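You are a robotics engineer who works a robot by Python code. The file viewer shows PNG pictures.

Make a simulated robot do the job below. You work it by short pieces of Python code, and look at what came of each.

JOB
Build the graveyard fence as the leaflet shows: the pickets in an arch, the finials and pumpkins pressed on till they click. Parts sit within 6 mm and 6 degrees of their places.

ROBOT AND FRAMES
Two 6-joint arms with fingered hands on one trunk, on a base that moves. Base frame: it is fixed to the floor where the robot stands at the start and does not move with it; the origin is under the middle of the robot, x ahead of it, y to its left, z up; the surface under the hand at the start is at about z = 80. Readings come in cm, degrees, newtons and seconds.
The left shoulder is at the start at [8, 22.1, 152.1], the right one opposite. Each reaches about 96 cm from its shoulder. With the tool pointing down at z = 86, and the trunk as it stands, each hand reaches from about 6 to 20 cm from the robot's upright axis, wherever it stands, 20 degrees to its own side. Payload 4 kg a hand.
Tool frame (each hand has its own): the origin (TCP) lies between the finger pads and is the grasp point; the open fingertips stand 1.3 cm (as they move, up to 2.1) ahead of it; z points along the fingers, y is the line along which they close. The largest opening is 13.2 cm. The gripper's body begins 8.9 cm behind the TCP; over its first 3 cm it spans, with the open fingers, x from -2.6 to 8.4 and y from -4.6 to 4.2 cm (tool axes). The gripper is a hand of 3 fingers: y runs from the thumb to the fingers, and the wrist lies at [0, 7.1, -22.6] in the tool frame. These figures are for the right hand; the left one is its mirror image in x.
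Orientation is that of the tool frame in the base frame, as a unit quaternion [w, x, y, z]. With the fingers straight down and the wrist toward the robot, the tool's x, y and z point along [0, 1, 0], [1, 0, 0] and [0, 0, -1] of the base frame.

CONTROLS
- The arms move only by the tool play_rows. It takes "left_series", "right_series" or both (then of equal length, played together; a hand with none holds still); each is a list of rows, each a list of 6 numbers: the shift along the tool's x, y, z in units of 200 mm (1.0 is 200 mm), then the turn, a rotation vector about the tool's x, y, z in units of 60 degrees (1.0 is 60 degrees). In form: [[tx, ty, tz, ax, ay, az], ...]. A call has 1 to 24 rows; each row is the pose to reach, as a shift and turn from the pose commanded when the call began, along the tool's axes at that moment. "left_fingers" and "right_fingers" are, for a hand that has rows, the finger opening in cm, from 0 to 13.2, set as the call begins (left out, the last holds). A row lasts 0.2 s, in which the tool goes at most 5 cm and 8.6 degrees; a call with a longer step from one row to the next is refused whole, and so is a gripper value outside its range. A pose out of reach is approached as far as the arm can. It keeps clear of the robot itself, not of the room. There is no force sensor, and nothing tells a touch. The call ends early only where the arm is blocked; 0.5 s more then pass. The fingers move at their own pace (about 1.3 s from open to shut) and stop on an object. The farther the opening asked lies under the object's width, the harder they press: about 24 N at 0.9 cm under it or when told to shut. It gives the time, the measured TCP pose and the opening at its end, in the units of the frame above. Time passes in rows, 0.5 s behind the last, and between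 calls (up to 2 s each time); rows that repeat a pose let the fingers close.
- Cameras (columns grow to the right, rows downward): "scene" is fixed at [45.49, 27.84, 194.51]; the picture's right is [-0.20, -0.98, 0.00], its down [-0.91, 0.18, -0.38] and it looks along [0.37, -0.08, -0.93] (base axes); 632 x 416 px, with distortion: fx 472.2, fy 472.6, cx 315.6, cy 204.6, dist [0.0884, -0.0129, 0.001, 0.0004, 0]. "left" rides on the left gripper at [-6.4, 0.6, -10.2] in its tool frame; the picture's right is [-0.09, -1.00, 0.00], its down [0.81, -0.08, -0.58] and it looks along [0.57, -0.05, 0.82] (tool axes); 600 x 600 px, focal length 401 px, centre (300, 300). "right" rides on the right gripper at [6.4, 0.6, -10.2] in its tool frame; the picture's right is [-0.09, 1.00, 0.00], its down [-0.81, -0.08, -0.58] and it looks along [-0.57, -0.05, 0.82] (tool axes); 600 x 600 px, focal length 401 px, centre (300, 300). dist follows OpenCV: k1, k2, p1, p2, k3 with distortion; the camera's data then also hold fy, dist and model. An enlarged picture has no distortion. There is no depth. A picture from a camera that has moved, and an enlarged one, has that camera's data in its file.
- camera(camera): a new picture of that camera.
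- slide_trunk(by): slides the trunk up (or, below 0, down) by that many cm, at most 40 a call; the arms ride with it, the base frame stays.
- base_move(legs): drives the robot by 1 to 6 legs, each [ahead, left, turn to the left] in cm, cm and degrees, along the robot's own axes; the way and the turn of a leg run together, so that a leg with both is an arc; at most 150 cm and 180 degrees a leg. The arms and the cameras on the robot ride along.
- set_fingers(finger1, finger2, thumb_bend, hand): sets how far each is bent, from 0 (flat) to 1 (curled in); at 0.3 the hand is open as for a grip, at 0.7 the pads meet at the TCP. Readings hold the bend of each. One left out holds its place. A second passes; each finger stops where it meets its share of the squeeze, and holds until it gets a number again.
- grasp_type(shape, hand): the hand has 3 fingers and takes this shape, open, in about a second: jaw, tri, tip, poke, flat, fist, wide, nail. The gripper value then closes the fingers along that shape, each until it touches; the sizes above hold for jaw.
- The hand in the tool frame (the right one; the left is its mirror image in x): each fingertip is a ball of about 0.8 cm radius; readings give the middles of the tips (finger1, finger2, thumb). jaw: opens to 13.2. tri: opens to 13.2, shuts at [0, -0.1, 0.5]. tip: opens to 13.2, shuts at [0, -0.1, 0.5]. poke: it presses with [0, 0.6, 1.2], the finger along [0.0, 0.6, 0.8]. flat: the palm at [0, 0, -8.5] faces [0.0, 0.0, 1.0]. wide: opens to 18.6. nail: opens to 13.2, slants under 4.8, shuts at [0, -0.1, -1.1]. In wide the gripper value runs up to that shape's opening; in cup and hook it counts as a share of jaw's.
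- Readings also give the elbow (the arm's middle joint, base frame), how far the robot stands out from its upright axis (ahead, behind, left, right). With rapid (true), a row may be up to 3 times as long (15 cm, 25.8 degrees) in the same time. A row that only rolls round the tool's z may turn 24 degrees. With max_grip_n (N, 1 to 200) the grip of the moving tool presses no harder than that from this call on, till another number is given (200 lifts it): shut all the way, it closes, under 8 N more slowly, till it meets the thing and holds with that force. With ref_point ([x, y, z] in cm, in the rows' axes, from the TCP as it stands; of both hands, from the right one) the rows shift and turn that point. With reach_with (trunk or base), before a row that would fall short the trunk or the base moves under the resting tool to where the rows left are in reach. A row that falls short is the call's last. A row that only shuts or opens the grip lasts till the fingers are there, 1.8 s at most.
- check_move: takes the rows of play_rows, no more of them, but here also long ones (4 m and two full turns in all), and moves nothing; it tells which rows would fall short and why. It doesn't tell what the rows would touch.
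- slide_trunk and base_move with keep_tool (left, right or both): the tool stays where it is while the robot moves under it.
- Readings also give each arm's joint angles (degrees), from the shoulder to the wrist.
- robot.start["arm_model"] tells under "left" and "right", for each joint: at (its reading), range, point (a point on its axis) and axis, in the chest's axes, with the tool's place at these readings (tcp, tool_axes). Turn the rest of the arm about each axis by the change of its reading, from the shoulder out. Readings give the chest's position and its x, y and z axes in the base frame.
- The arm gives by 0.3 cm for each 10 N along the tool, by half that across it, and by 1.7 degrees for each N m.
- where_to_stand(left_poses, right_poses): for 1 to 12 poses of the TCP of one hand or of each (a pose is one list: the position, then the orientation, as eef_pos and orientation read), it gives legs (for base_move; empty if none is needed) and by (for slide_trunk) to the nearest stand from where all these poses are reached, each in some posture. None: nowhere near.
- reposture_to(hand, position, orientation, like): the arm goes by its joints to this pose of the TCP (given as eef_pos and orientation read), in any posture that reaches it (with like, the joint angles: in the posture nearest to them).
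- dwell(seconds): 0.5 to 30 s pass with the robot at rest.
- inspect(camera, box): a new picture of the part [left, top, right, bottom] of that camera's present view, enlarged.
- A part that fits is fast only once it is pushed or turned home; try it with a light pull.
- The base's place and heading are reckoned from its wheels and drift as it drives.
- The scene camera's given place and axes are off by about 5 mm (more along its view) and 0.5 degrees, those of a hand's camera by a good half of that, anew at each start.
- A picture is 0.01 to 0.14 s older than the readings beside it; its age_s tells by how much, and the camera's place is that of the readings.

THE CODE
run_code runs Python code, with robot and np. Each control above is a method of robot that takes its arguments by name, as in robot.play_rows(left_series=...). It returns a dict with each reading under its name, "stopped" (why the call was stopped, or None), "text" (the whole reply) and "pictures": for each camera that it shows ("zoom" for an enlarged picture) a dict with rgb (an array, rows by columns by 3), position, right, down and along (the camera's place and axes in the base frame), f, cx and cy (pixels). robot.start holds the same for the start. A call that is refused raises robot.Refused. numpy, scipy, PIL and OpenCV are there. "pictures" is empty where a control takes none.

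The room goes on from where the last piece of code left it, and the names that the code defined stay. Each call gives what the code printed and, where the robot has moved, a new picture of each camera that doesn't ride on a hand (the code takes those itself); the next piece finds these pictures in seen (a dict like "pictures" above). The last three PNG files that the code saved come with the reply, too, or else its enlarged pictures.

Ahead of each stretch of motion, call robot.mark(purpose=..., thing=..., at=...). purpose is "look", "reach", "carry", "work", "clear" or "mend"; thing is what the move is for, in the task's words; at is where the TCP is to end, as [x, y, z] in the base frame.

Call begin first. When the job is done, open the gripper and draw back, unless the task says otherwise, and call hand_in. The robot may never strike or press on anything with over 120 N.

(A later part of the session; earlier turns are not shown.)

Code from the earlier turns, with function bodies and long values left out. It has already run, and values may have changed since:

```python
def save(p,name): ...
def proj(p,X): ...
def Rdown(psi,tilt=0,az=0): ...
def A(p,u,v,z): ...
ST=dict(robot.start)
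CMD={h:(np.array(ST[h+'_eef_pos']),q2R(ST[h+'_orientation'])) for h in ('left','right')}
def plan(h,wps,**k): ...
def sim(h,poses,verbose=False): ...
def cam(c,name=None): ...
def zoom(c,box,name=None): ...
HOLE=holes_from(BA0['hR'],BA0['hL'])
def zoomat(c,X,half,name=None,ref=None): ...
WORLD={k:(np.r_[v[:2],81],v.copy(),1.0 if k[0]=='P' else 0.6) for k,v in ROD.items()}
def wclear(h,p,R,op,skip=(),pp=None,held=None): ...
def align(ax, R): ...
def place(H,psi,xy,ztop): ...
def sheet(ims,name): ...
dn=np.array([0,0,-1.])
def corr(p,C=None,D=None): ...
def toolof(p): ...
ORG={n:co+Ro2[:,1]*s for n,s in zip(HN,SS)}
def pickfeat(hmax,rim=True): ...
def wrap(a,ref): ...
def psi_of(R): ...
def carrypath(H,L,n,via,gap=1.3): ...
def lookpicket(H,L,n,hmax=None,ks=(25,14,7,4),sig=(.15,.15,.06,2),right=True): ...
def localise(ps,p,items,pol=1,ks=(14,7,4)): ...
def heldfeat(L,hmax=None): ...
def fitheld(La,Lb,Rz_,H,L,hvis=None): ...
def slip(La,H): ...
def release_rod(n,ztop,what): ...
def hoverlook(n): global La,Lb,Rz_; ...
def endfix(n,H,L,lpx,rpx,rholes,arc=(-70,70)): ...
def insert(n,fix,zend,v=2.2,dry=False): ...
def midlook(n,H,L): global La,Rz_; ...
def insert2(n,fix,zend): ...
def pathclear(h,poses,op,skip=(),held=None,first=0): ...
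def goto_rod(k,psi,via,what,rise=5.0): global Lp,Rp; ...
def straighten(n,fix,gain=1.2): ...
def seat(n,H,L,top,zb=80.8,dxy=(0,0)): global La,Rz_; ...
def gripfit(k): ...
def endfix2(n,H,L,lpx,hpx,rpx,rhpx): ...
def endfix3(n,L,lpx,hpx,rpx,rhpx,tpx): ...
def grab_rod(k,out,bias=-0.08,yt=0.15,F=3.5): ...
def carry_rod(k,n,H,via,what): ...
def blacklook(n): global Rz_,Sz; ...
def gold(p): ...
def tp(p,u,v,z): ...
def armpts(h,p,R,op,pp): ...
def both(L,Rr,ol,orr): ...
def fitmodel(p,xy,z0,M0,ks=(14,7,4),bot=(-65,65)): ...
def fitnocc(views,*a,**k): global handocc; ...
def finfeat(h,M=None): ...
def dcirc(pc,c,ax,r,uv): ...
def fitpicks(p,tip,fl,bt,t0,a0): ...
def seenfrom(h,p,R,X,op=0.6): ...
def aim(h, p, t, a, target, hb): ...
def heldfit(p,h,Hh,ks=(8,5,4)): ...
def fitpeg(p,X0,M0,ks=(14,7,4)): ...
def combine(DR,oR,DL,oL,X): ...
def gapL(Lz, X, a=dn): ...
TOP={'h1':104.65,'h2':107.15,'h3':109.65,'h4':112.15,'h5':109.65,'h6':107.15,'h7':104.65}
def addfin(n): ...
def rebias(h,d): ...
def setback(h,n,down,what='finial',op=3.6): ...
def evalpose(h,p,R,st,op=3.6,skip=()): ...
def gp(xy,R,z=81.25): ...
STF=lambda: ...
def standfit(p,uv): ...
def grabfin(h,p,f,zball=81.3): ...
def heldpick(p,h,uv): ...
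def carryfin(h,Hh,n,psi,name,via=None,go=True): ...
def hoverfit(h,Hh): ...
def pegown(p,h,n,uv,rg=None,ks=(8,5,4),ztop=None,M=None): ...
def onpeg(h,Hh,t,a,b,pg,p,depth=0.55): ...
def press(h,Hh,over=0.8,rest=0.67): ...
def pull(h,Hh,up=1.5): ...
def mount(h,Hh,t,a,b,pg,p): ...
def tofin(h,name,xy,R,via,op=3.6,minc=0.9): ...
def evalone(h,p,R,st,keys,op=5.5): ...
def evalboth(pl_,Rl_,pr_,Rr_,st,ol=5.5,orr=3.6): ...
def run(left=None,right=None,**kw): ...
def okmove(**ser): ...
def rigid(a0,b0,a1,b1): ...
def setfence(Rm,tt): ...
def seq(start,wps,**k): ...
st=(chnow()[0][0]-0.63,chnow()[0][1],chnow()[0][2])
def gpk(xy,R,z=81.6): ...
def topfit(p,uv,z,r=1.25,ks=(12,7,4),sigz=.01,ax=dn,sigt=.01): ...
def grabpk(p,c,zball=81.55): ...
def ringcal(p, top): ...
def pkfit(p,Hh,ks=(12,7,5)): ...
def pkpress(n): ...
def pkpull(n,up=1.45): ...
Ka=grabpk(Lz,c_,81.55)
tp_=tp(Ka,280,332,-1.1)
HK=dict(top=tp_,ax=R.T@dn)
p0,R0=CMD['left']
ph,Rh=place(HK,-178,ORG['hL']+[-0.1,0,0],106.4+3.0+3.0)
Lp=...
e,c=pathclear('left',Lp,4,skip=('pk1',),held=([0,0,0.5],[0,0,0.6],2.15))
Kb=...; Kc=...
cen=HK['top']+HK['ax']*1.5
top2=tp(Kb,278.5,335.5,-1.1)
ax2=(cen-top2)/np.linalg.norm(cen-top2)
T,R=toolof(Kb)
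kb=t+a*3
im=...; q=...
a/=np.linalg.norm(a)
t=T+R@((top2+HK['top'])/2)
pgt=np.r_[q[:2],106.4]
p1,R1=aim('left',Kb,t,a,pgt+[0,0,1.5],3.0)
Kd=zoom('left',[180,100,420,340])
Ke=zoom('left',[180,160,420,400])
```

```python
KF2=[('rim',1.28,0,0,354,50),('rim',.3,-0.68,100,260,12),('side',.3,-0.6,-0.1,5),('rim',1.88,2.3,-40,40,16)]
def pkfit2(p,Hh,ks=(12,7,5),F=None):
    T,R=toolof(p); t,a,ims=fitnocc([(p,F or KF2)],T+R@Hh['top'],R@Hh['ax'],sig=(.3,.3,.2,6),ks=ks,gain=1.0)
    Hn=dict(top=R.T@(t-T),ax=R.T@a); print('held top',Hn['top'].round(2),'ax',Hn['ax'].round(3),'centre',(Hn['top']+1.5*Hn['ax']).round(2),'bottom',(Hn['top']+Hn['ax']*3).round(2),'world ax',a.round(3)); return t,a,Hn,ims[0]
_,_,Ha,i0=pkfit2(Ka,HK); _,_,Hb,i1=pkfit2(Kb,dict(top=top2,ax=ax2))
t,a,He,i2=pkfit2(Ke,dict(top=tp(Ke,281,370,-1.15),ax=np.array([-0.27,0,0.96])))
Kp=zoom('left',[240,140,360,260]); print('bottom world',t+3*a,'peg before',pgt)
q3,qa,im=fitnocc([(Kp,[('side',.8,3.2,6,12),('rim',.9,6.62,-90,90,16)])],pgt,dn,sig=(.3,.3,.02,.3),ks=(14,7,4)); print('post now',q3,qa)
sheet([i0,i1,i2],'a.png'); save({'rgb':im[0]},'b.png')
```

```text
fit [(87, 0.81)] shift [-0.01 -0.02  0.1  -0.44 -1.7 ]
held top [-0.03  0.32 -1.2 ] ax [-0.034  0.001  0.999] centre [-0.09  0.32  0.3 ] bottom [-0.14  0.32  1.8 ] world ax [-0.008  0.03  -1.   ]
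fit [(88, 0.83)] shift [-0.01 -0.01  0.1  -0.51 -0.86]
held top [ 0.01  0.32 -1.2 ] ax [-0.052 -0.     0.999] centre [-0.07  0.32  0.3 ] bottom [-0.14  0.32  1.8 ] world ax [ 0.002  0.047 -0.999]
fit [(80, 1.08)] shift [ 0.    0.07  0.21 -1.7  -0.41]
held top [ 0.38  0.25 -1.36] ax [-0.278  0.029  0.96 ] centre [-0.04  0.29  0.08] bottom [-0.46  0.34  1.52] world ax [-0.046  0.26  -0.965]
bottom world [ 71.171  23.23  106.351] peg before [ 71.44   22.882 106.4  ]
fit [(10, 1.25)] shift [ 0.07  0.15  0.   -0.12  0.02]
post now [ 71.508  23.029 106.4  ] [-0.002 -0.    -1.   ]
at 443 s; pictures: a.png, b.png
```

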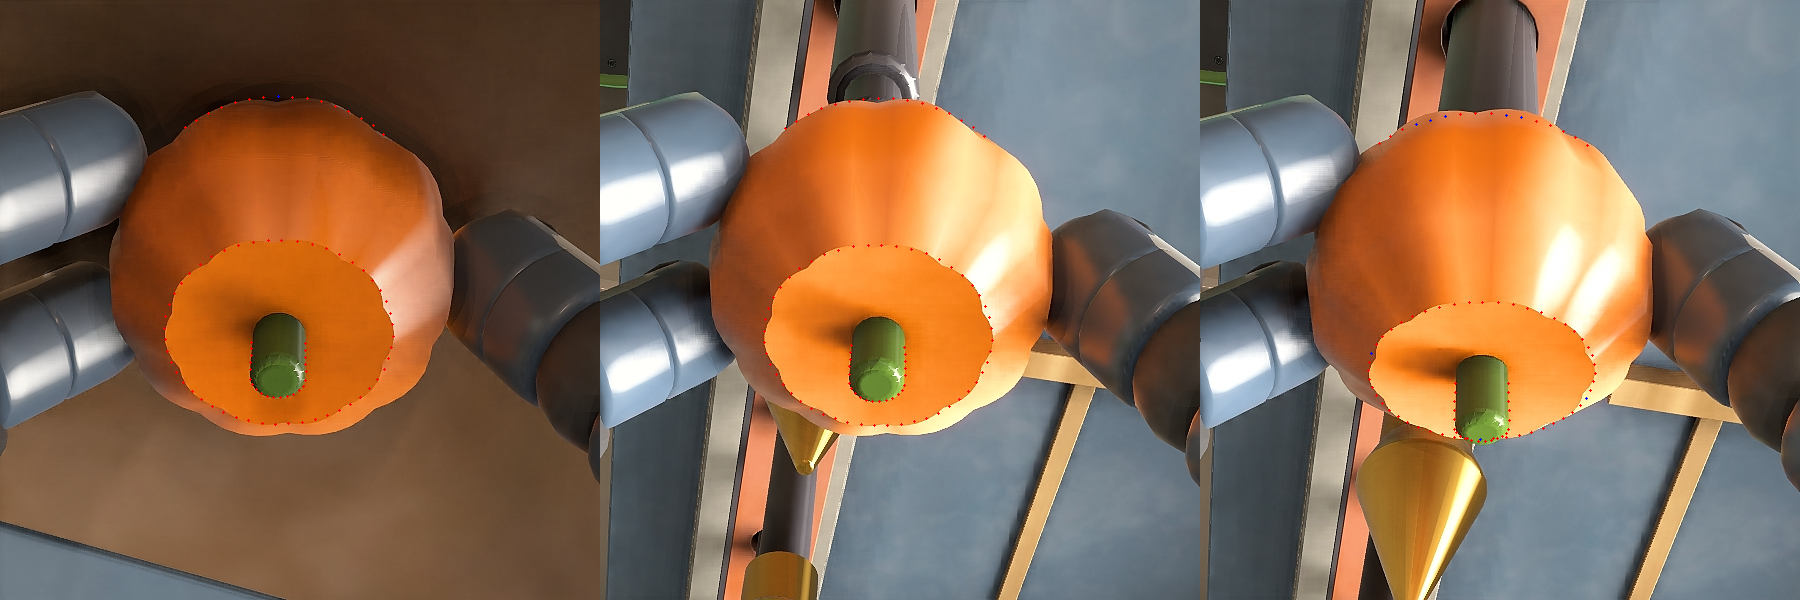

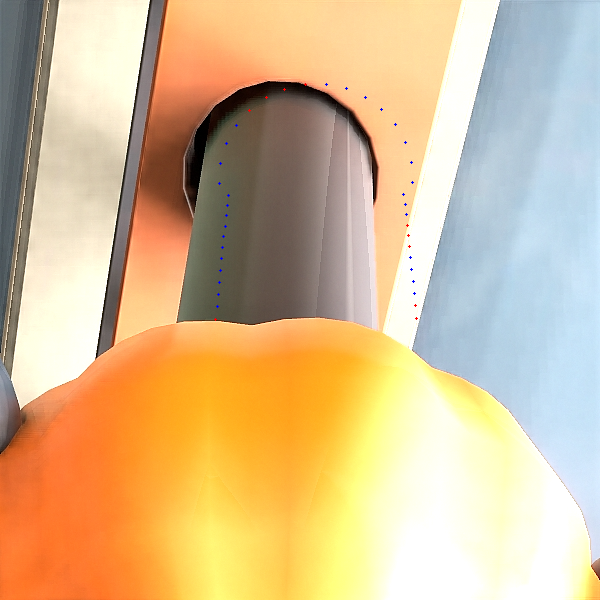

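```python
def tocmd(p,c):
    p.pop('shift',None); p['shift']=c-toolof(p)[0]
for p in (Kp,Ke,Kd): tocmd(p,CMD['left'][0])
for p in (Kb,Kc): tocmd(p,ph)
hA=A(Kp,280,180,99.78); print('hole now',hA,np.linalg.norm(A(Kp,182,180,99.78)-A(Kp,378,180,99.78))/2)
h1_,_,i1=fitnocc([(Kp,[('rim',.97,0,-100,100,30)])],hA,dn,sig=(.3,.3,.01,.01),ks=(12,6,4))
Kb2=Kc; hB=A(Kc,302,75,99.78); h0_,_,i0=fitnocc([(Kc,[('rim',.97,0,60,110,12),('rim',.97,0,-110,-60,12)])],hB,dn,sig=(.3,.3,.01,.01),ks=(12,6,4)); print('hole now',h1_,'before',h0_)
q0,_,_=fitnocc([(Kc,[('rim',.5,0,-80,80,24),('side',.8,0.3,1.8,10)])],A(Kc,293,380,105.23),dn,sig=(.3,.3,.02,.3),ks=(12,7,4)); print('peg base before',q0)
T,R=toolof(Ke); print('pumpkin now: centre',T+R@(He['top']+1.5*He['ax']),'bottom',T+R@(He['top']+3*He['ax']),' if unturned',T+R@(Hb['top']+3*Hb['ax']))
# orange rail's end edge and the base corner as fixed references
sheet([i0[0],i1[0]],'a.png')
Rf=cam('right'); Rz=zoomat('right',[71.4,22.9,104],40,ref=Rf); print(proj(corr(Rf),[71.4,22.9,106])); save(Rz,'b.png')
```

```text
hole now [71.242 22.989 99.78 ] 0.9031280578692679
fit [(21, 0.91)] shift [ 0.04 -0.08 -0.    0.    0.  ]
fit [(11, 0.27)] shift [ 0.09 -0.05 -0.    0.   -0.  ]
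hole now [71.282 22.912 99.78 ] before [71.322 22.846 99.78 ]
fit [(44, 0.42)] shift [ 0.01  0.01 -0.    0.22  0.02]
peg base before [ 71.28   22.783 105.227]
pumpkin now: centre [ 71.293  22.756 107.636] bottom [ 71.224  23.146 106.189]  if unturned [ 71.247  22.827 105.919]
[ 711.487 1016.118]
at 443 s; pictures: a.png, b.png
```

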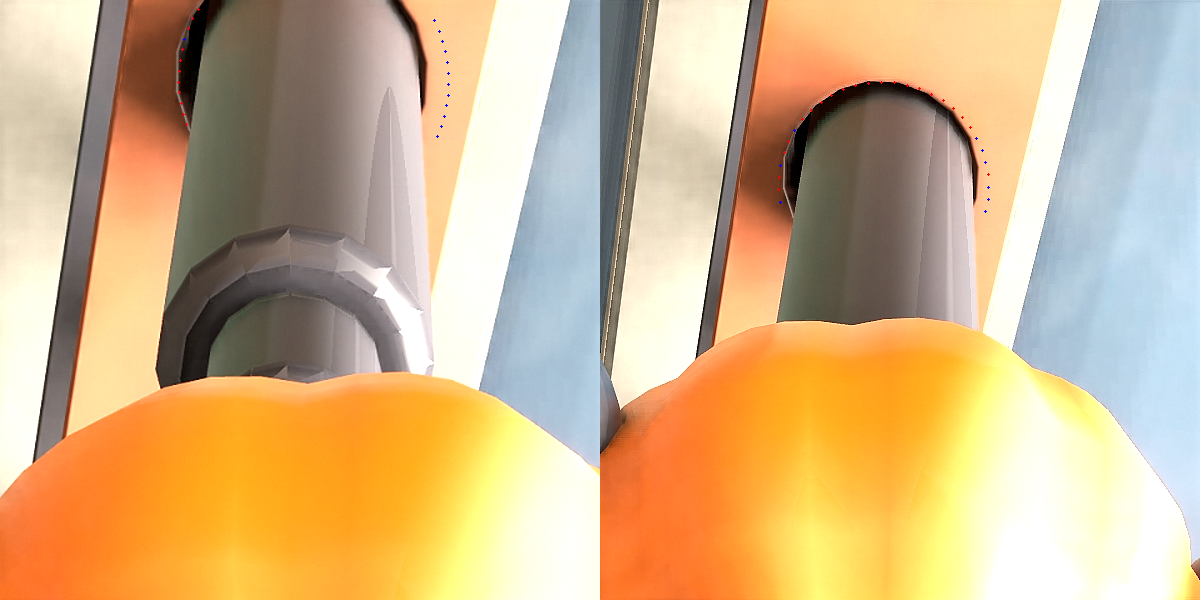

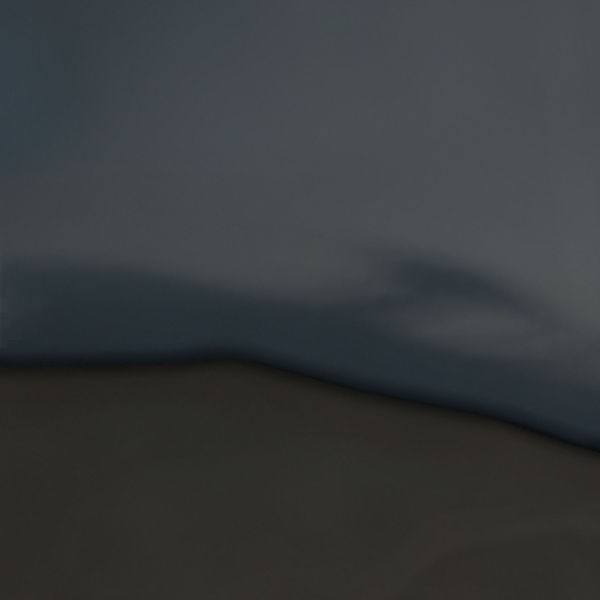

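```python
HeC=dict(top=He['top']+[0.03,0,0.08],ax=He['ax']+[0.02,0,0]); HeC['ax']/=np.linalg.norm(HeC['ax'])
p0,R0=CMD['left']; pegL=np.array([71.28,22.82,106.4])
for psi in (-178,-170,-162):
    R1=align(HeC['ax'],Rdown(psi)); p1=pegL+[0,0,1.5]-R1@(HeC['top']+3*HeC['ax'])
    print(psi,evalpose('left',p1,R1,st,op=3.6,skip=('postL',)),evalpose('left',p1-[0,0,3.5],R1,st,op=3.6,skip=('postL',)))
for pw,psi in (([61,4,110],150),([62,5,111],150),([62,7,110],145),([60,6,109],140)):
    print(pw,psi,seenfrom('right',np.array(pw),Rdown(psi),np.array([[71.3,22.8,105],[71.3,22.8,108],[71.3,22.8,111]]),op=3.7),evalpose('right',pw,Rdown(psi),st))
    print('    ',evalboth(p1,R1,pw,Rdown(psi),st)[-1])
```

```text
-178 (array([ -21.,  -24.,  139.,   -4.,  -71., -152.]), np.float64(0.0), np.float64(3.5), 'finh7') (array([ -21.,  -26.,  134.,   -5.,  -64., -152.]), np.float64(0.0), np.float64(3.2), 'finh7')
-170 (array([ -24.,  -24.,  139.,  -13.,  -72., -141.]), np.float64(0.0), np.float64(3.2), 'finh7') (array([ -24.,  -26.,  134.,  -13.,  -66., -140.]), np.float64(0.0), np.float64(2.8), 'finh7')
-162 (array([ -28.,  -24.,  139.,  -21.,  -75., -131.]), np.float64(0.0), np.float64(2.9), 'finh7') (array([ -28.,  -26.,  134.,  -21.,  -69., -128.]), np.float64(0.0), np.float64(2.5), 'finh7')
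[61, 4, 110] 150 (array([[335., 497.],
       [338., 543.],
       [342., 598.]]), array([False, False, False])) (array([ -56.,  -26.,  142.,  -42., -107., -111.]), np.float64(0.0), np.float64(2.4), 'finh4')
     10.1
[62, 5, 111] 150 (array([[339., 473.],
       [342., 516.],
       [347., 568.]]), array([False, False, False])) (array([ -55.,  -23.,  142.,  -43., -109., -113.]), np.float64(0.0), np.float64(1.9), 'finh4')
     8.9
[62, 7, 110] 145 (array([[348., 471.],
       [353., 517.],
       [359., 574.]]), array([False, False, False])) (array([ -58.,  -19.,  138.,  -44., -113., -107.]), np.float64(0.0), np.float64(2.9), 'finh5')
     6.3
[60, 6, 109] 140 (array([[360., 500.],
       [366., 549.],
       [374., 609.]]), array([False, False, False])) (array([ -60.,  -23.,  139.,  -44., -115., -100.]), np.float64(0.4), np.float64(4.2), 'finh4')
     7.4
at 443 s; pictures: none, as the robot has not moved
```

```python
R1=align(HeC['ax'],Rdown(175)); p1=pegL+[0,0,2.0]-R1@(HeC['top']+3*HeC['ax'])
Lp=plan('left',[(p0+[0,0,1.4],R0,0.6),(p1,R1)],v=0.9,w=4)
e,c=pathclear('left',Lp,3.6,skip=('postL',)); print(evalpose('left',p1-[0,0,4],R1,st,op=3.6,skip=('postL',)))
if e<0.03 and c>1.2 and okmove(left=Lp):
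    robot.mark(purpose='mend',thing='pumpkin',at=[float(v) for v in p1])
    run(left=Lp); print(ST['left_fingertips'])
    Kb=zoom('left',[180,140,420,380]); Sz=zoomat('scene',np.r_[ORG['hL'][:2],105],26); sheet([Kb['rgb'],Sz['rgb']],'a.png')
```

```text
left 7 rows; maxerr 0.0 min [ -32.  -23.  134.  -20.  -82. -162.] max [ -18.  -18.  139.    3.  -72. -149.] maxstep 6.0
  clearance 3.1 ('finh7', 0) start 
(array([ -18.,  -25.,  133.,    3.,  -64., -162.]), np.float64(0.0), np.float64(3.5), 'finh7')
left every row is in reach | left fingertips at the last pose, as now bent (base frame): [[69.4, 23.5, 109.1], [69.0, 21.2, 109.8], [74.3, 22.0, 109.7]]
left t 445.0 pos [ 71.583  22.806 109.964] err [ 0.01 -0.05 -0.1 ] [-0.07 -0.15  0.3 ] open 3.5 q [ -18.  -24.  140.    2.  -72. -161.] chest z 156.11
[[-1.16, 2.49, 0.55], [1.21, 2.75, 0.52], [-0.07, -2.44, 0.39]]
at 445 s; pictures: scene, a.png
```

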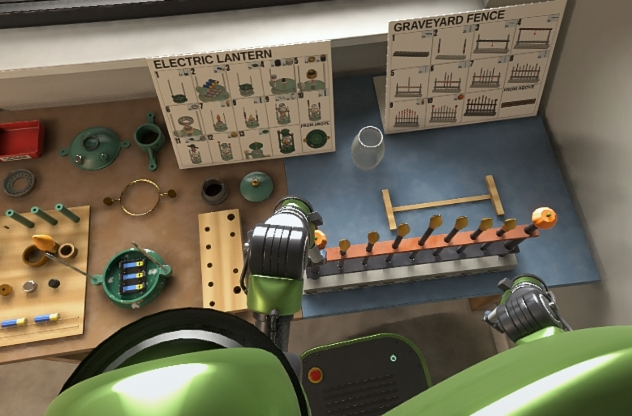

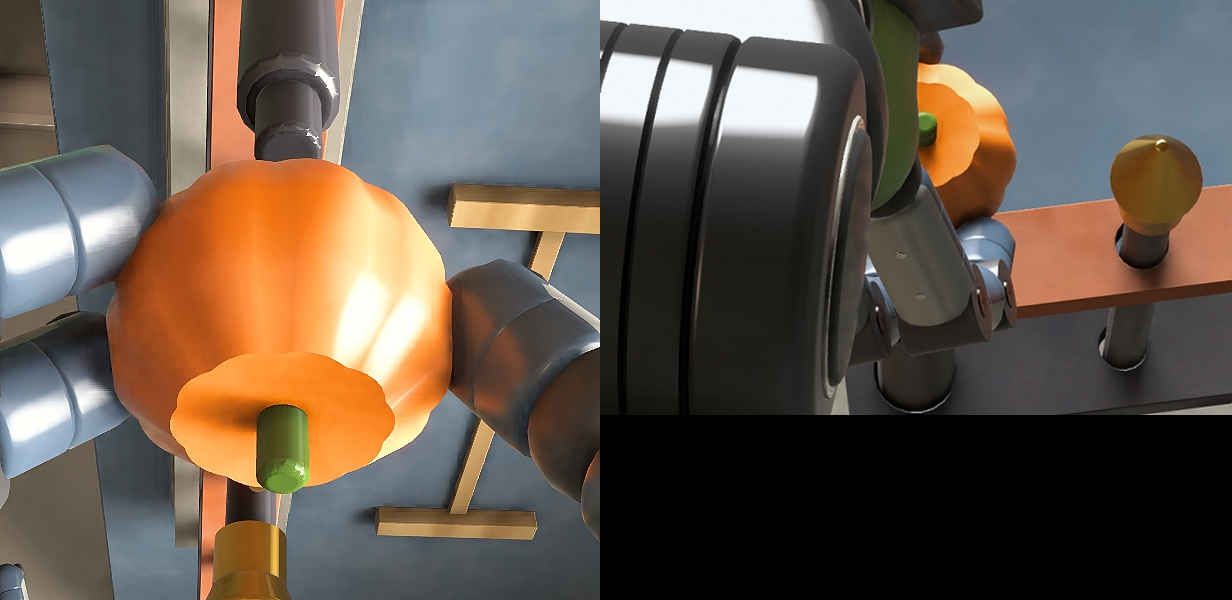

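```python
Kc=zoom('left',[240,90,350,200+20]); Kc=zoom('left',[235,85,365,215]); S7=zoomat('scene',[71.3,21.5,109],14); S8=zoomat('scene',np.r_[ORG['h7'][:2],99.8],14)
t,a,Hn,i0=pkfit2(Kb,He); print('pumpkin top',t,'bottom',t+3*a)
sheet([i0,Kc['rgb']],'a.png'); sheet([S7['rgb'],S8['rgb']],'b.png')
```

```text
fit [(79, 1.09)] shift [ 0.01  0.   -0.    0.02 -1.02]
held top [ 0.37  0.24 -1.36] ax [-0.296  0.03   0.955] centre [-0.07  0.28  0.07] bottom [-0.51  0.33  1.51] world ax [ 0.005  0.036 -0.999]
pumpkin top [ 71.255  22.969 111.5  ] bottom [ 71.271  23.076 108.502]
at 445 s; pictures: a.png, b.png
```

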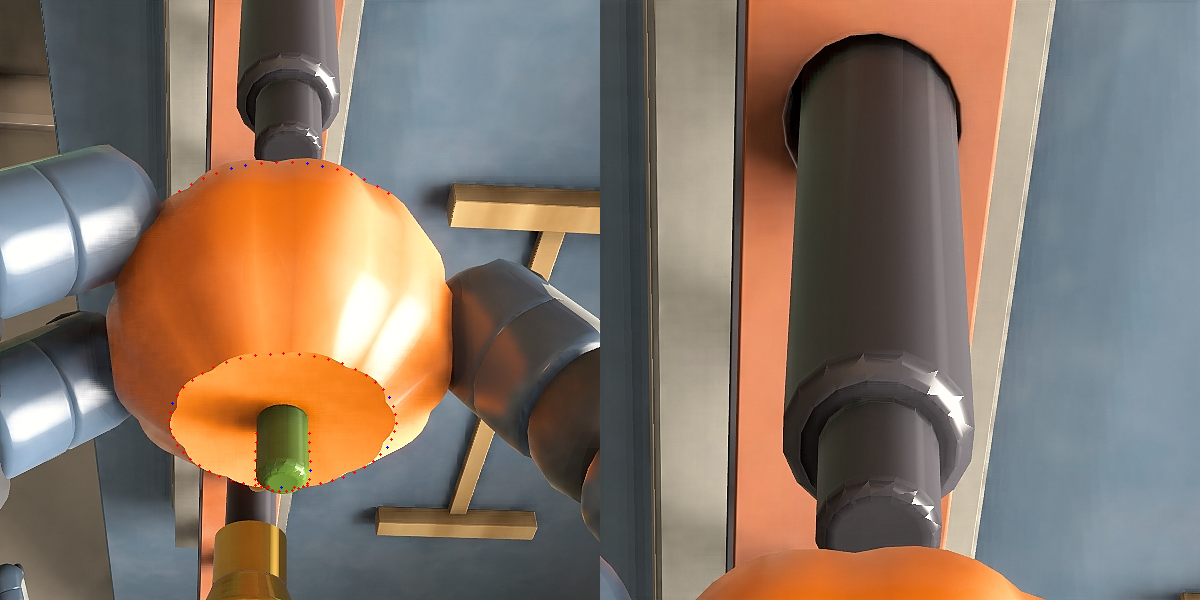

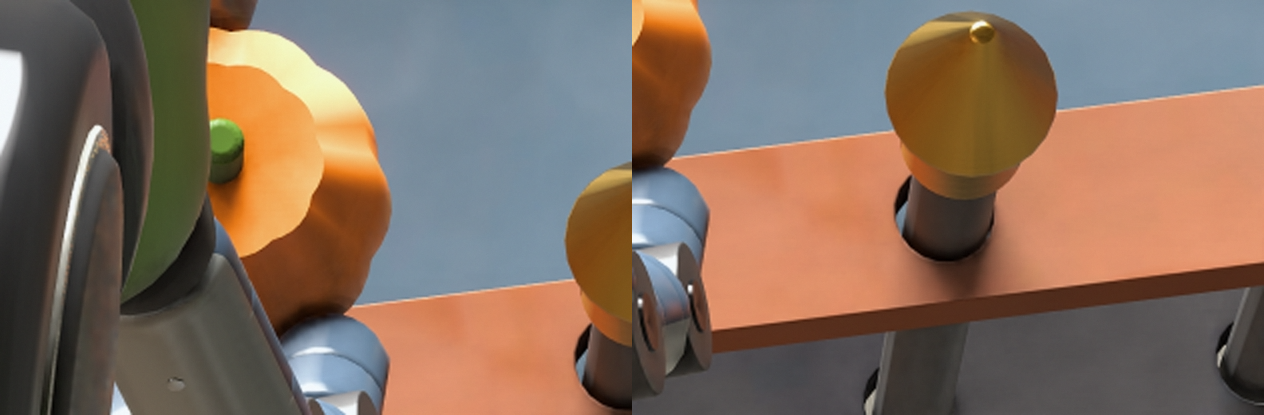

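```python
ax_=(HOLE['hL']-HOLE['hR']); ax_/=np.linalg.norm(ax_); nx=np.array([ax_[1],-ax_[0],0])
h7s,_,i1=fitnocc([(S8,[('rim',.7,0,-110,110,30)])],A(S8,313,212,99.78),dn,sig=(.3,.3,.01,.01),ks=(8,5,4)); hLs=h7s+6.0*ax_; print('scene hole hL',hLs,'model',ORG['hL'],np.linalg.norm(HOLE['hL']-HOLE['h7']))
hLo,_,i2=fitnocc([(Kc,[('rim',.9,0,-100,100,30)])],A(Kc,273,113,99.78),dn,sig=(.3,.3,.01,.01),ks=(10,6,4))
pgo,pa,i3=fitnocc([(Kc,[('rim',.5,0,-85,85,24),('side',.5,-0.9,-0.1,6),('side',.8,0.3,4,10)])],A(Kc,279,452,105.23),dn,sig=(.3,.3,.03,.4),ks=(10,6,4)); print('own hole',hLo,'peg base',pgo,'lean',pgo-hLo,pa)
pegS=hLs+(pgo-hLo)
for uv,z_ in (((219.5,138),112.2),((218.8,160),111.45),((219,197),109.95)):
    X=A(S7,*uv,z_); print('scene: along',round((X-pegS)@ax_,3),'across',round((X-pegS)@nx,3))
for X in (t,t+1.5*a,t+3*a): print('own: along',round((X-pgo)@ax_,3),'across',round((X-pgo)@nx,3),'up',round(X[2]-106.4,2))
sheet([i1[0],i2[0],i3[0]],'a.png')
```

```text
fit [(30, 0.39)] shift [ 0.    0.01 -0.    0.   -0.  ]
scene hole hL [71.497 22.987 99.78 ] model [71.565 22.928 99.78 ] 5.998595711393365
fit [(30, 0.47)] shift [-0.01 -0.13 -0.    0.    0.  ]
fit [(55, 0.27)] shift [-0.01  0.03  0.01  0.24 -0.12]
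own hole [71.318 23.023 99.779] peg base [ 71.349  22.923 105.245] lean [ 0.031 -0.101  5.466] [ 0.004  0.002 -1.   ]
scene: along -0.203 across -0.067
scene: along -0.187 across -0.11
scene: along -0.185 across -0.12
own: along 0.039 across -0.097 up 5.1
own: along 0.093 across -0.093 up 3.6
own: along 0.146 across -0.09 up 2.1
at 445 s; pictures: a.png
```

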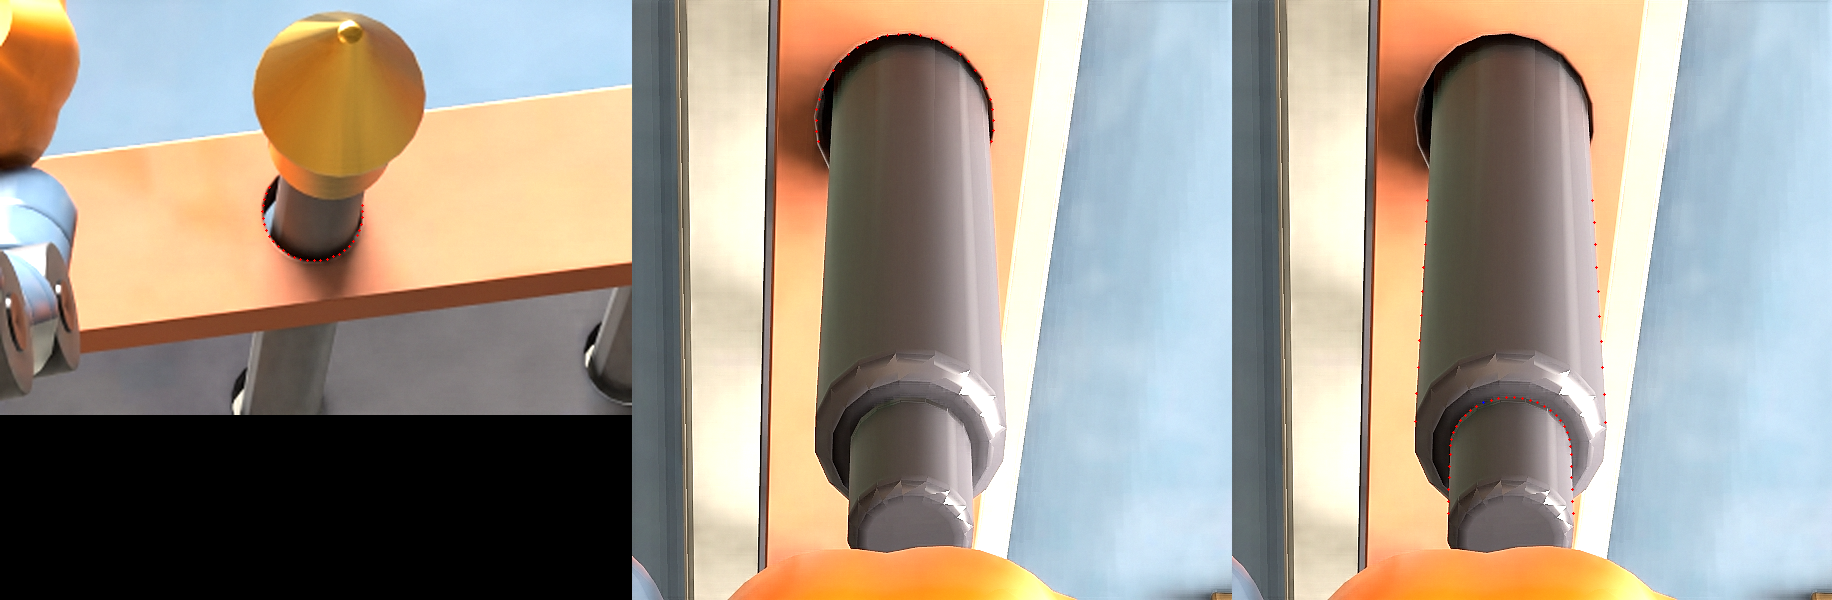

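```python
p0,R0=CMD['left']; d=0.20*ax_+0.10*nx
Lp=plan('left',[(p0+d+[0,0,-1.0],R0,0.4),(p0+d+[0,0,-2.45],R0)],v=0.7,v1=(0.4,1.0))
robot.mark(purpose='carry',thing='pumpkin',at=[float(v) for v in p0+d-[0,0,3]])
run(left=Lp); print(ST['left_fingertips'])
Kd=zoom('left',[180,140,420,380]); S9=zoomat('scene',[71.3,21.5,109],14)
sheet([Kb['rgb'],Kd['rgb']],'a.png'); sheet([S7['rgb'],S9['rgb']],'b.png')
```

```text
left t 446.9 pos [ 71.811  23.207 107.644] err [0.12 0.16 0.03] [-0.07 -0.15  0.3 ] open 3.46 q [ -17.  -25.  136.    3.  -67. -162.] chest z 156.11
[[-1.16, 2.49, 0.55], [1.21, 2.75, 0.52], [-0.07, -2.44, 0.39]]
at 447 s; pictures: scene, a.png, b.png
```

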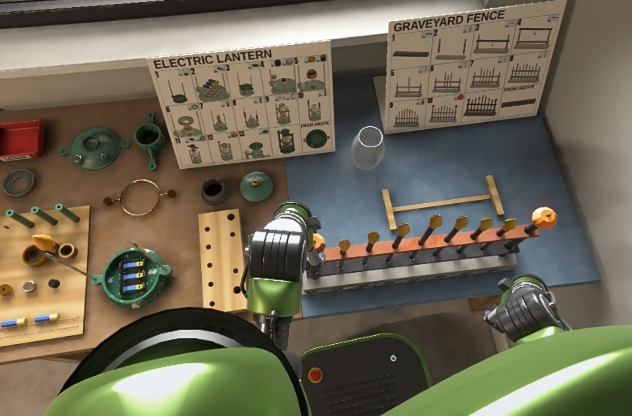

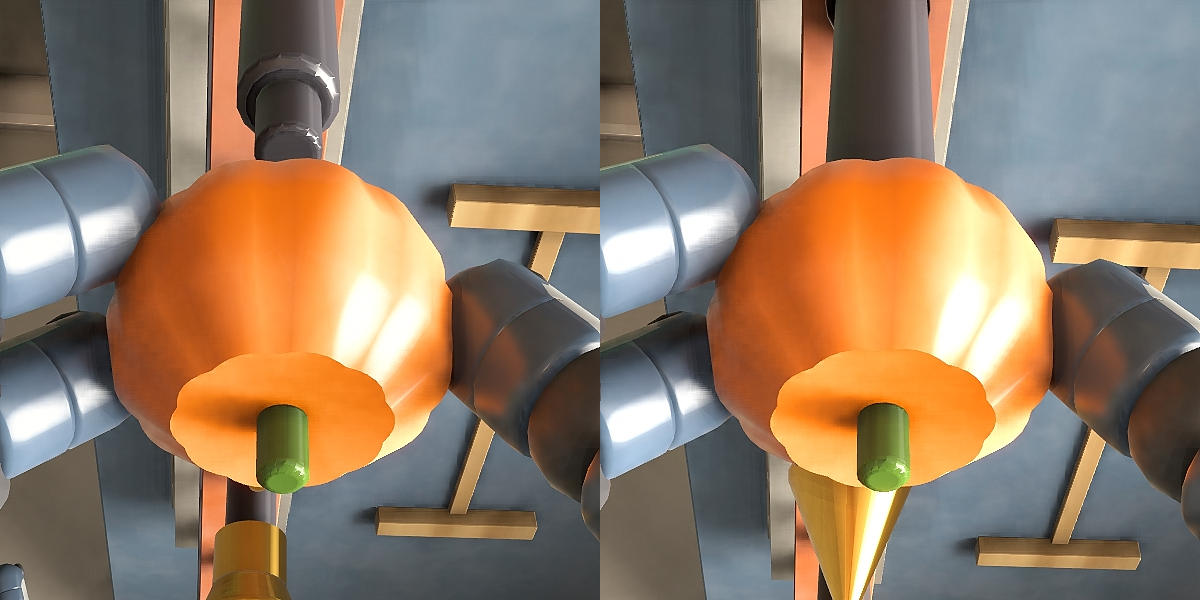

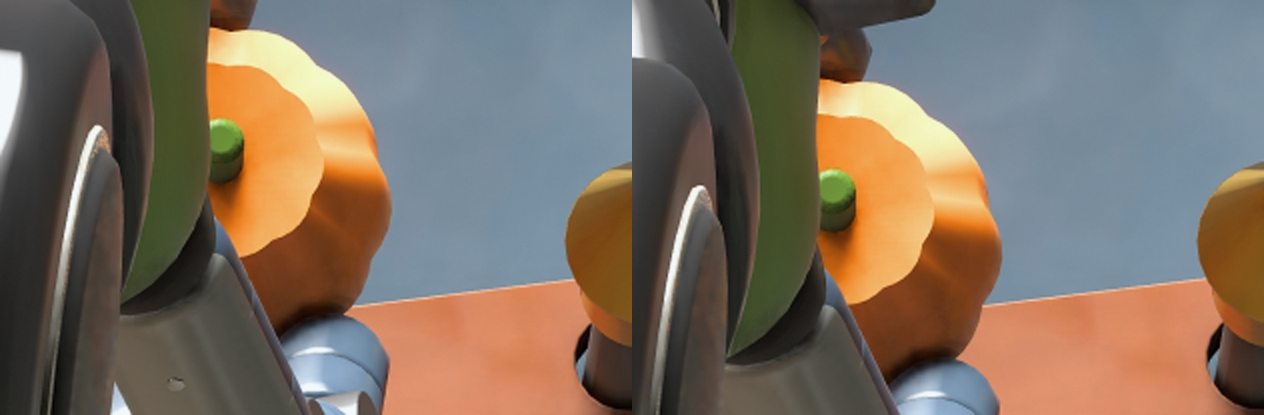

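```python
BX=[150,70,450,370]; K1=zoom('left',BX)
p0,R0=CMD['left']; robot.mark(purpose='work',thing='pumpkin',at=[float(v) for v in p0-[0,0,0.55]])
run(left=plan('left',[(p0-[0,0,1.4],R0)],v=0.45),lf=0,max_grip_n=24); print(ST['left_fingertips'])
K2=zoom('left',BX); S10=zoomat('scene',[71.3,21.5,109],14)
sheet([K1['rgb'],K2['rgb']],'a.png'); sheet([S9['rgb'],S10['rgb']],'b.png')
```

```text
left t 448.3 pos [ 71.712  23.157 106.984] err [0.02 0.11 0.77] [-0.09 -0.45  0.5 ] open 3.65 q [ -17.  -26.  135.    3.  -65. -162.] chest z 155.98
[[-1.22, 2.44, 0.41], [1.18, 2.57, 0.41], [0.04, -2.41, 0.26]]
at 448 s; pictures: scene, a.png, b.png
```

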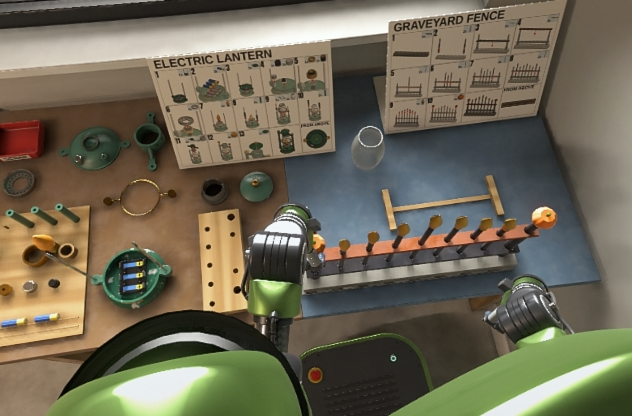

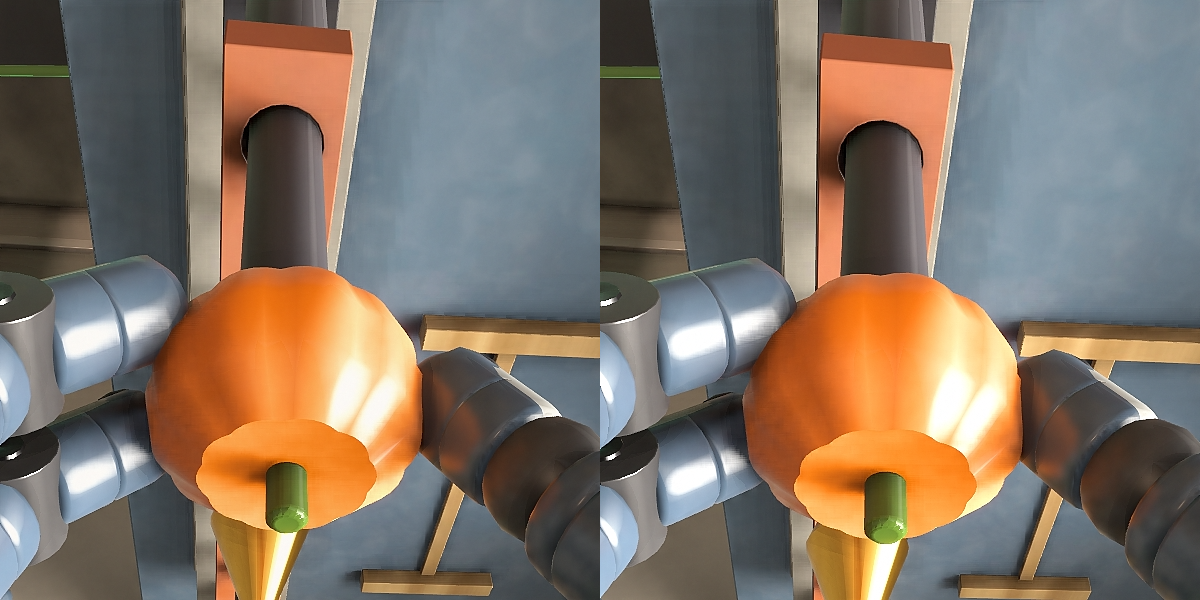

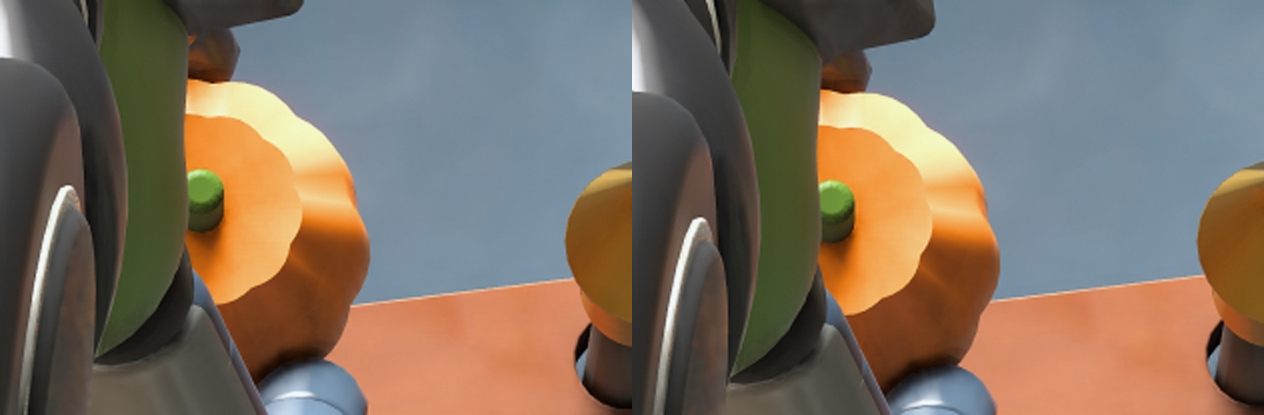

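```python
p0,R0=CMD['left']; run(left=plan('left',[(p0+[0,0,1.6],R0)],v=0.5),max_grip_n=16); print(ST['left_fingertips'])
K3=zoom('left',BX); S11=zoomat('scene',[71.3,21.5,109],14)
sheet([K1['rgb'],K2['rgb'],K3['rgb']],'a.png'); sheet([S9['rgb'],S10['rgb'],S11['rgb']],'b.png')
```

```text
left t 449.6 pos [ 71.602  23.186 107.664] err [-0.09  0.14 -0.15] [-0.07 -0.15  0.3 ] open 3.49 q [ -17.  -25.  136.    3.  -67. -162.] chest z 156.06
[[-1.23, 2.45, 0.49], [1.22, 2.59, 0.51], [0.04, -2.41, 0.26]]
at 450 s; pictures: scene, a.png, b.png
```

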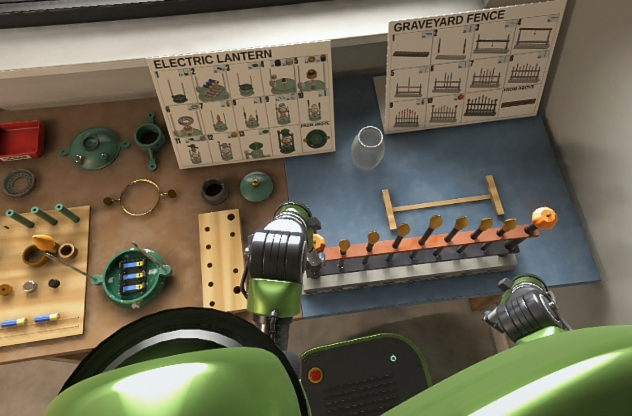

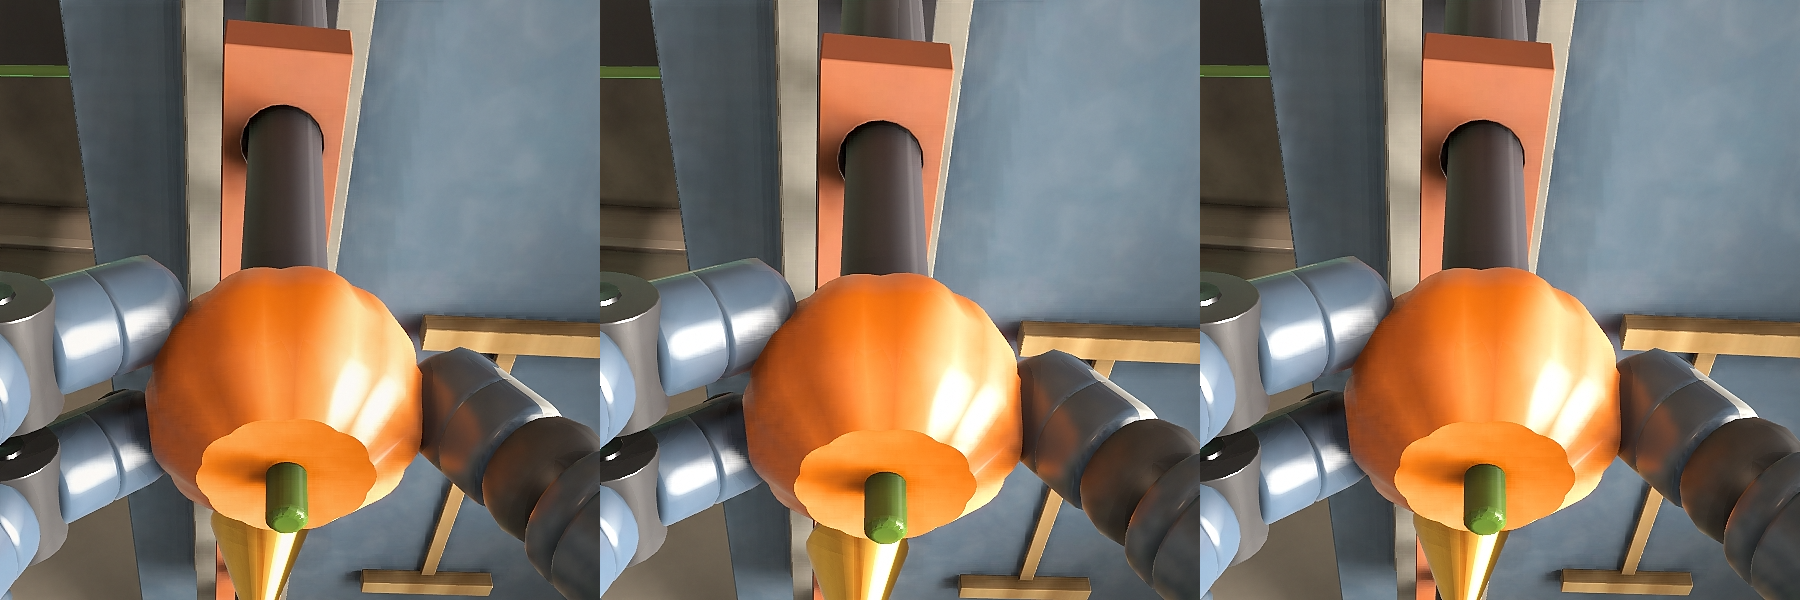

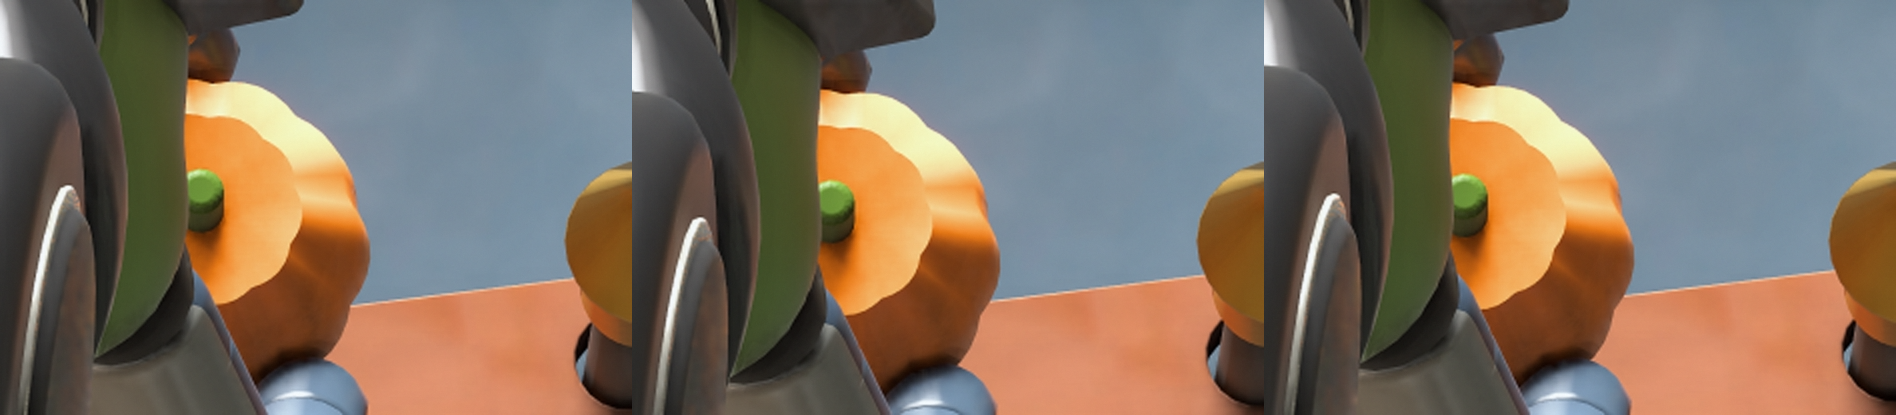

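```python
setback('left','hL',0.95,what='pumpkin',op=6.5)
WORLD['pumL']=(np.r_[ORG['hL'][:2],106.7],np.r_[ORG['hL'][:2],106.9],2.15)
p0,R0=CMD['left']; pe=np.array([79,38,116.]); Re=Rdown(-172,20,-100)
Lp=plan('left',[(p0+[0.5,1.2,5.5],R0,2),(pe,Re)],v=3.4,v0=(1.4,2.5))
e,PP=sim('left',Lp); cl=[(round(float(c_),1),k_) for c_,k_ in (wclear('left',p,R,8,('base',),pp) for (p,R),pp in zip(Lp,PP))]; print(cl)
print(seenfrom('left',pe,Re,np.array([np.r_[ORG[k_][:2],TOP[k_]+3.6] for k_ in TOP]+[np.r_[ORG['hL'][:2],109],np.r_[ORG['hR'][:2],109]]),op=10))
```

```text
left t 451.8 pos [ 71.682  23.157 106.964] err [-0.01  0.11  0.1 ] [ 0.01 -0.08  0.29] open 6.37 q [ -17.  -26.  135.    3.  -66. -162.] chest z 156.06
left 10 rows; maxerr 0.56 min [ -16.  -24.  133.    4.  -98. -172.] max [  17.   -2.  141.   19.  -67. -163.] maxstep 7.0
[(1.8, 'pumL'), (1.8, 'pumL'), (2.1, 'pumL'), (3.1, 'pumL'), (4.1, 'pumL'), (5.6, 'pumL'), (7.7, 'pumL'), (10.2, 'pumL'), (12.4, 'pumL'), (13.5, 'pumL')]
(array([[163., 442.],
       [157., 450.],
       [149., 461.],
       [140., 474.],
       [147., 436.],
       [156., 391.],
       [166., 339.],
       [163., 308.],
       [161., 457.]]), array([False, False, False, False, False, False, False, False, False]))
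at 452 s; pictures: scene
```

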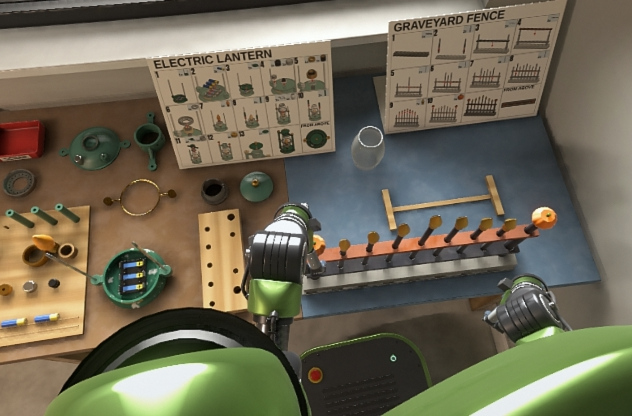

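```python
pts=np.array([np.r_[ORG[k_][:2],TOP[k_]+3.6] for k_ in TOP]+[np.r_[ORG['hL'][:2],109],np.r_[ORG['hR'][:2],109]])
for pe,Re in (([67,38,111],Rdown(-152,25,-85)),([76,37,115],Rdown(-160,20,-100)),([77,36,116],Rdown(-163,20,-110)),([66,38,110],Rdown(-150,28,-80))):
    pe=np.array(pe,float); Lp=plan('left',[(p0+[0.3,1.2,5.5],R0,2),(pe,Re)],v=3.4,v0=(1.4,2.5)); pathclear('left',Lp,8,skip=('base',)); uv,oc=seenfrom('left',pe,Re,pts,op=10); print(uv.tolist(),oc)
```

```text
left 9 rows; maxerr 0.0 min [ -16.  -28.  135.    4.  -84. -169.] max [  29.  -22.  144.   19.  -67. -163.] maxstep 10.0
  clearance 1.78 ('pumL', 0) start 
[[118.0, 429.0], [120.0, 444.0], [121.0, 463.0], [123.0, 488.0], [149.0, 459.0], [179.0, 426.0], [215.0, 387.0], [248.0, 381.0], [107.0, 438.0]] [False False False False False False False False False]
left 9 rows; maxerr 0.0 min [ -16.  -24.  135.    4.  -97. -166.] max [  14.   -8.  142.   11.  -67. -163.] maxstep 7.0
  clearance 1.78 ('pumL', 0) start 
[[110.0, 432.0], [105.0, 441.0], [99.0, 453.0], [91.0, 468.0], [109.0, 429.0], [131.0, 385.0], [156.0, 332.0], [169.0, 303.0], [104.0, 446.0]] [False False  True  True False False False False False]
left 9 rows; maxerr 0.0 min [ -16.  -24.  135.    4. -102. -166.] max [  11.   -3.  141.   11.  -67. -163.] maxstep 7.0
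  clearance 1.78 ('pumL', 0) start 
[[130.0, 431.0], [124.0, 439.0], [117.0, 449.0], [107.0, 461.0], [124.0, 421.0], [145.0, 375.0], [168.0, 320.0], [178.0, 286.0], [124.0, 447.0]] [False False False False False False False False False]
left 10 rows; maxerr 0.05 min [ -16.  -32.  135.    4.  -81. -172.] max [  34.  -22.  144.   24.  -67. -163.] maxstep 10.0
  clearance 1.78 ('pumL', 0) start 
[[115.0, 414.0], [117.0, 431.0], [120.0, 451.0], [123.0, 477.0], [149.0, 451.0], [180.0, 421.0], [216.0, 385.0], [251.0, 385.0], [103.0, 422.0]] [False False False False False False False False False]
at 452 s; pictures: none, as the robot has not moved
```

```python
pe,Re=np.array([77,36,116.]),Rdown(-163,20,-110)
Lp=plan('left',[(p0+[0.3,1.2,5.5],R0,2),(pe,Re)],v=3.4,v0=(1.4,2.5))
if okmove(left=Lp):
    robot.mark(purpose='clear',thing='pumpkin',at=[float(v) for v in pe])
    run(left=Lp,lf=10)
    Lf=cam('left'); Rf=cam('right'); L1=zoom('left',[40,250,270,480]); sheet([Lf['rgb'],L1['rgb'],Rf['rgb']],'a.png')
    S1=zoom('scene',[295,205,435,305]); S2=zoom('scene',[420,190,560,290]); sheet([S1['rgb'],S2['rgb']],'b.png')
```

```text
left every row is in reach | left fingertips at the last pose, as now bent (base frame): [[73.1, 35.3, 116.0], [73.8, 33.1, 116.6], [81.1, 36.3, 114.7]]
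left t 454.2 pos [ 77.102  36.072 116.064] err [0.1  0.07 0.06] [-0.01 -0.12  0.13] open 9.81 q [  12.   -4.  136.   11. -102. -164.] chest z 156.02
at 454 s; pictures: scene, a.png, b.png
```

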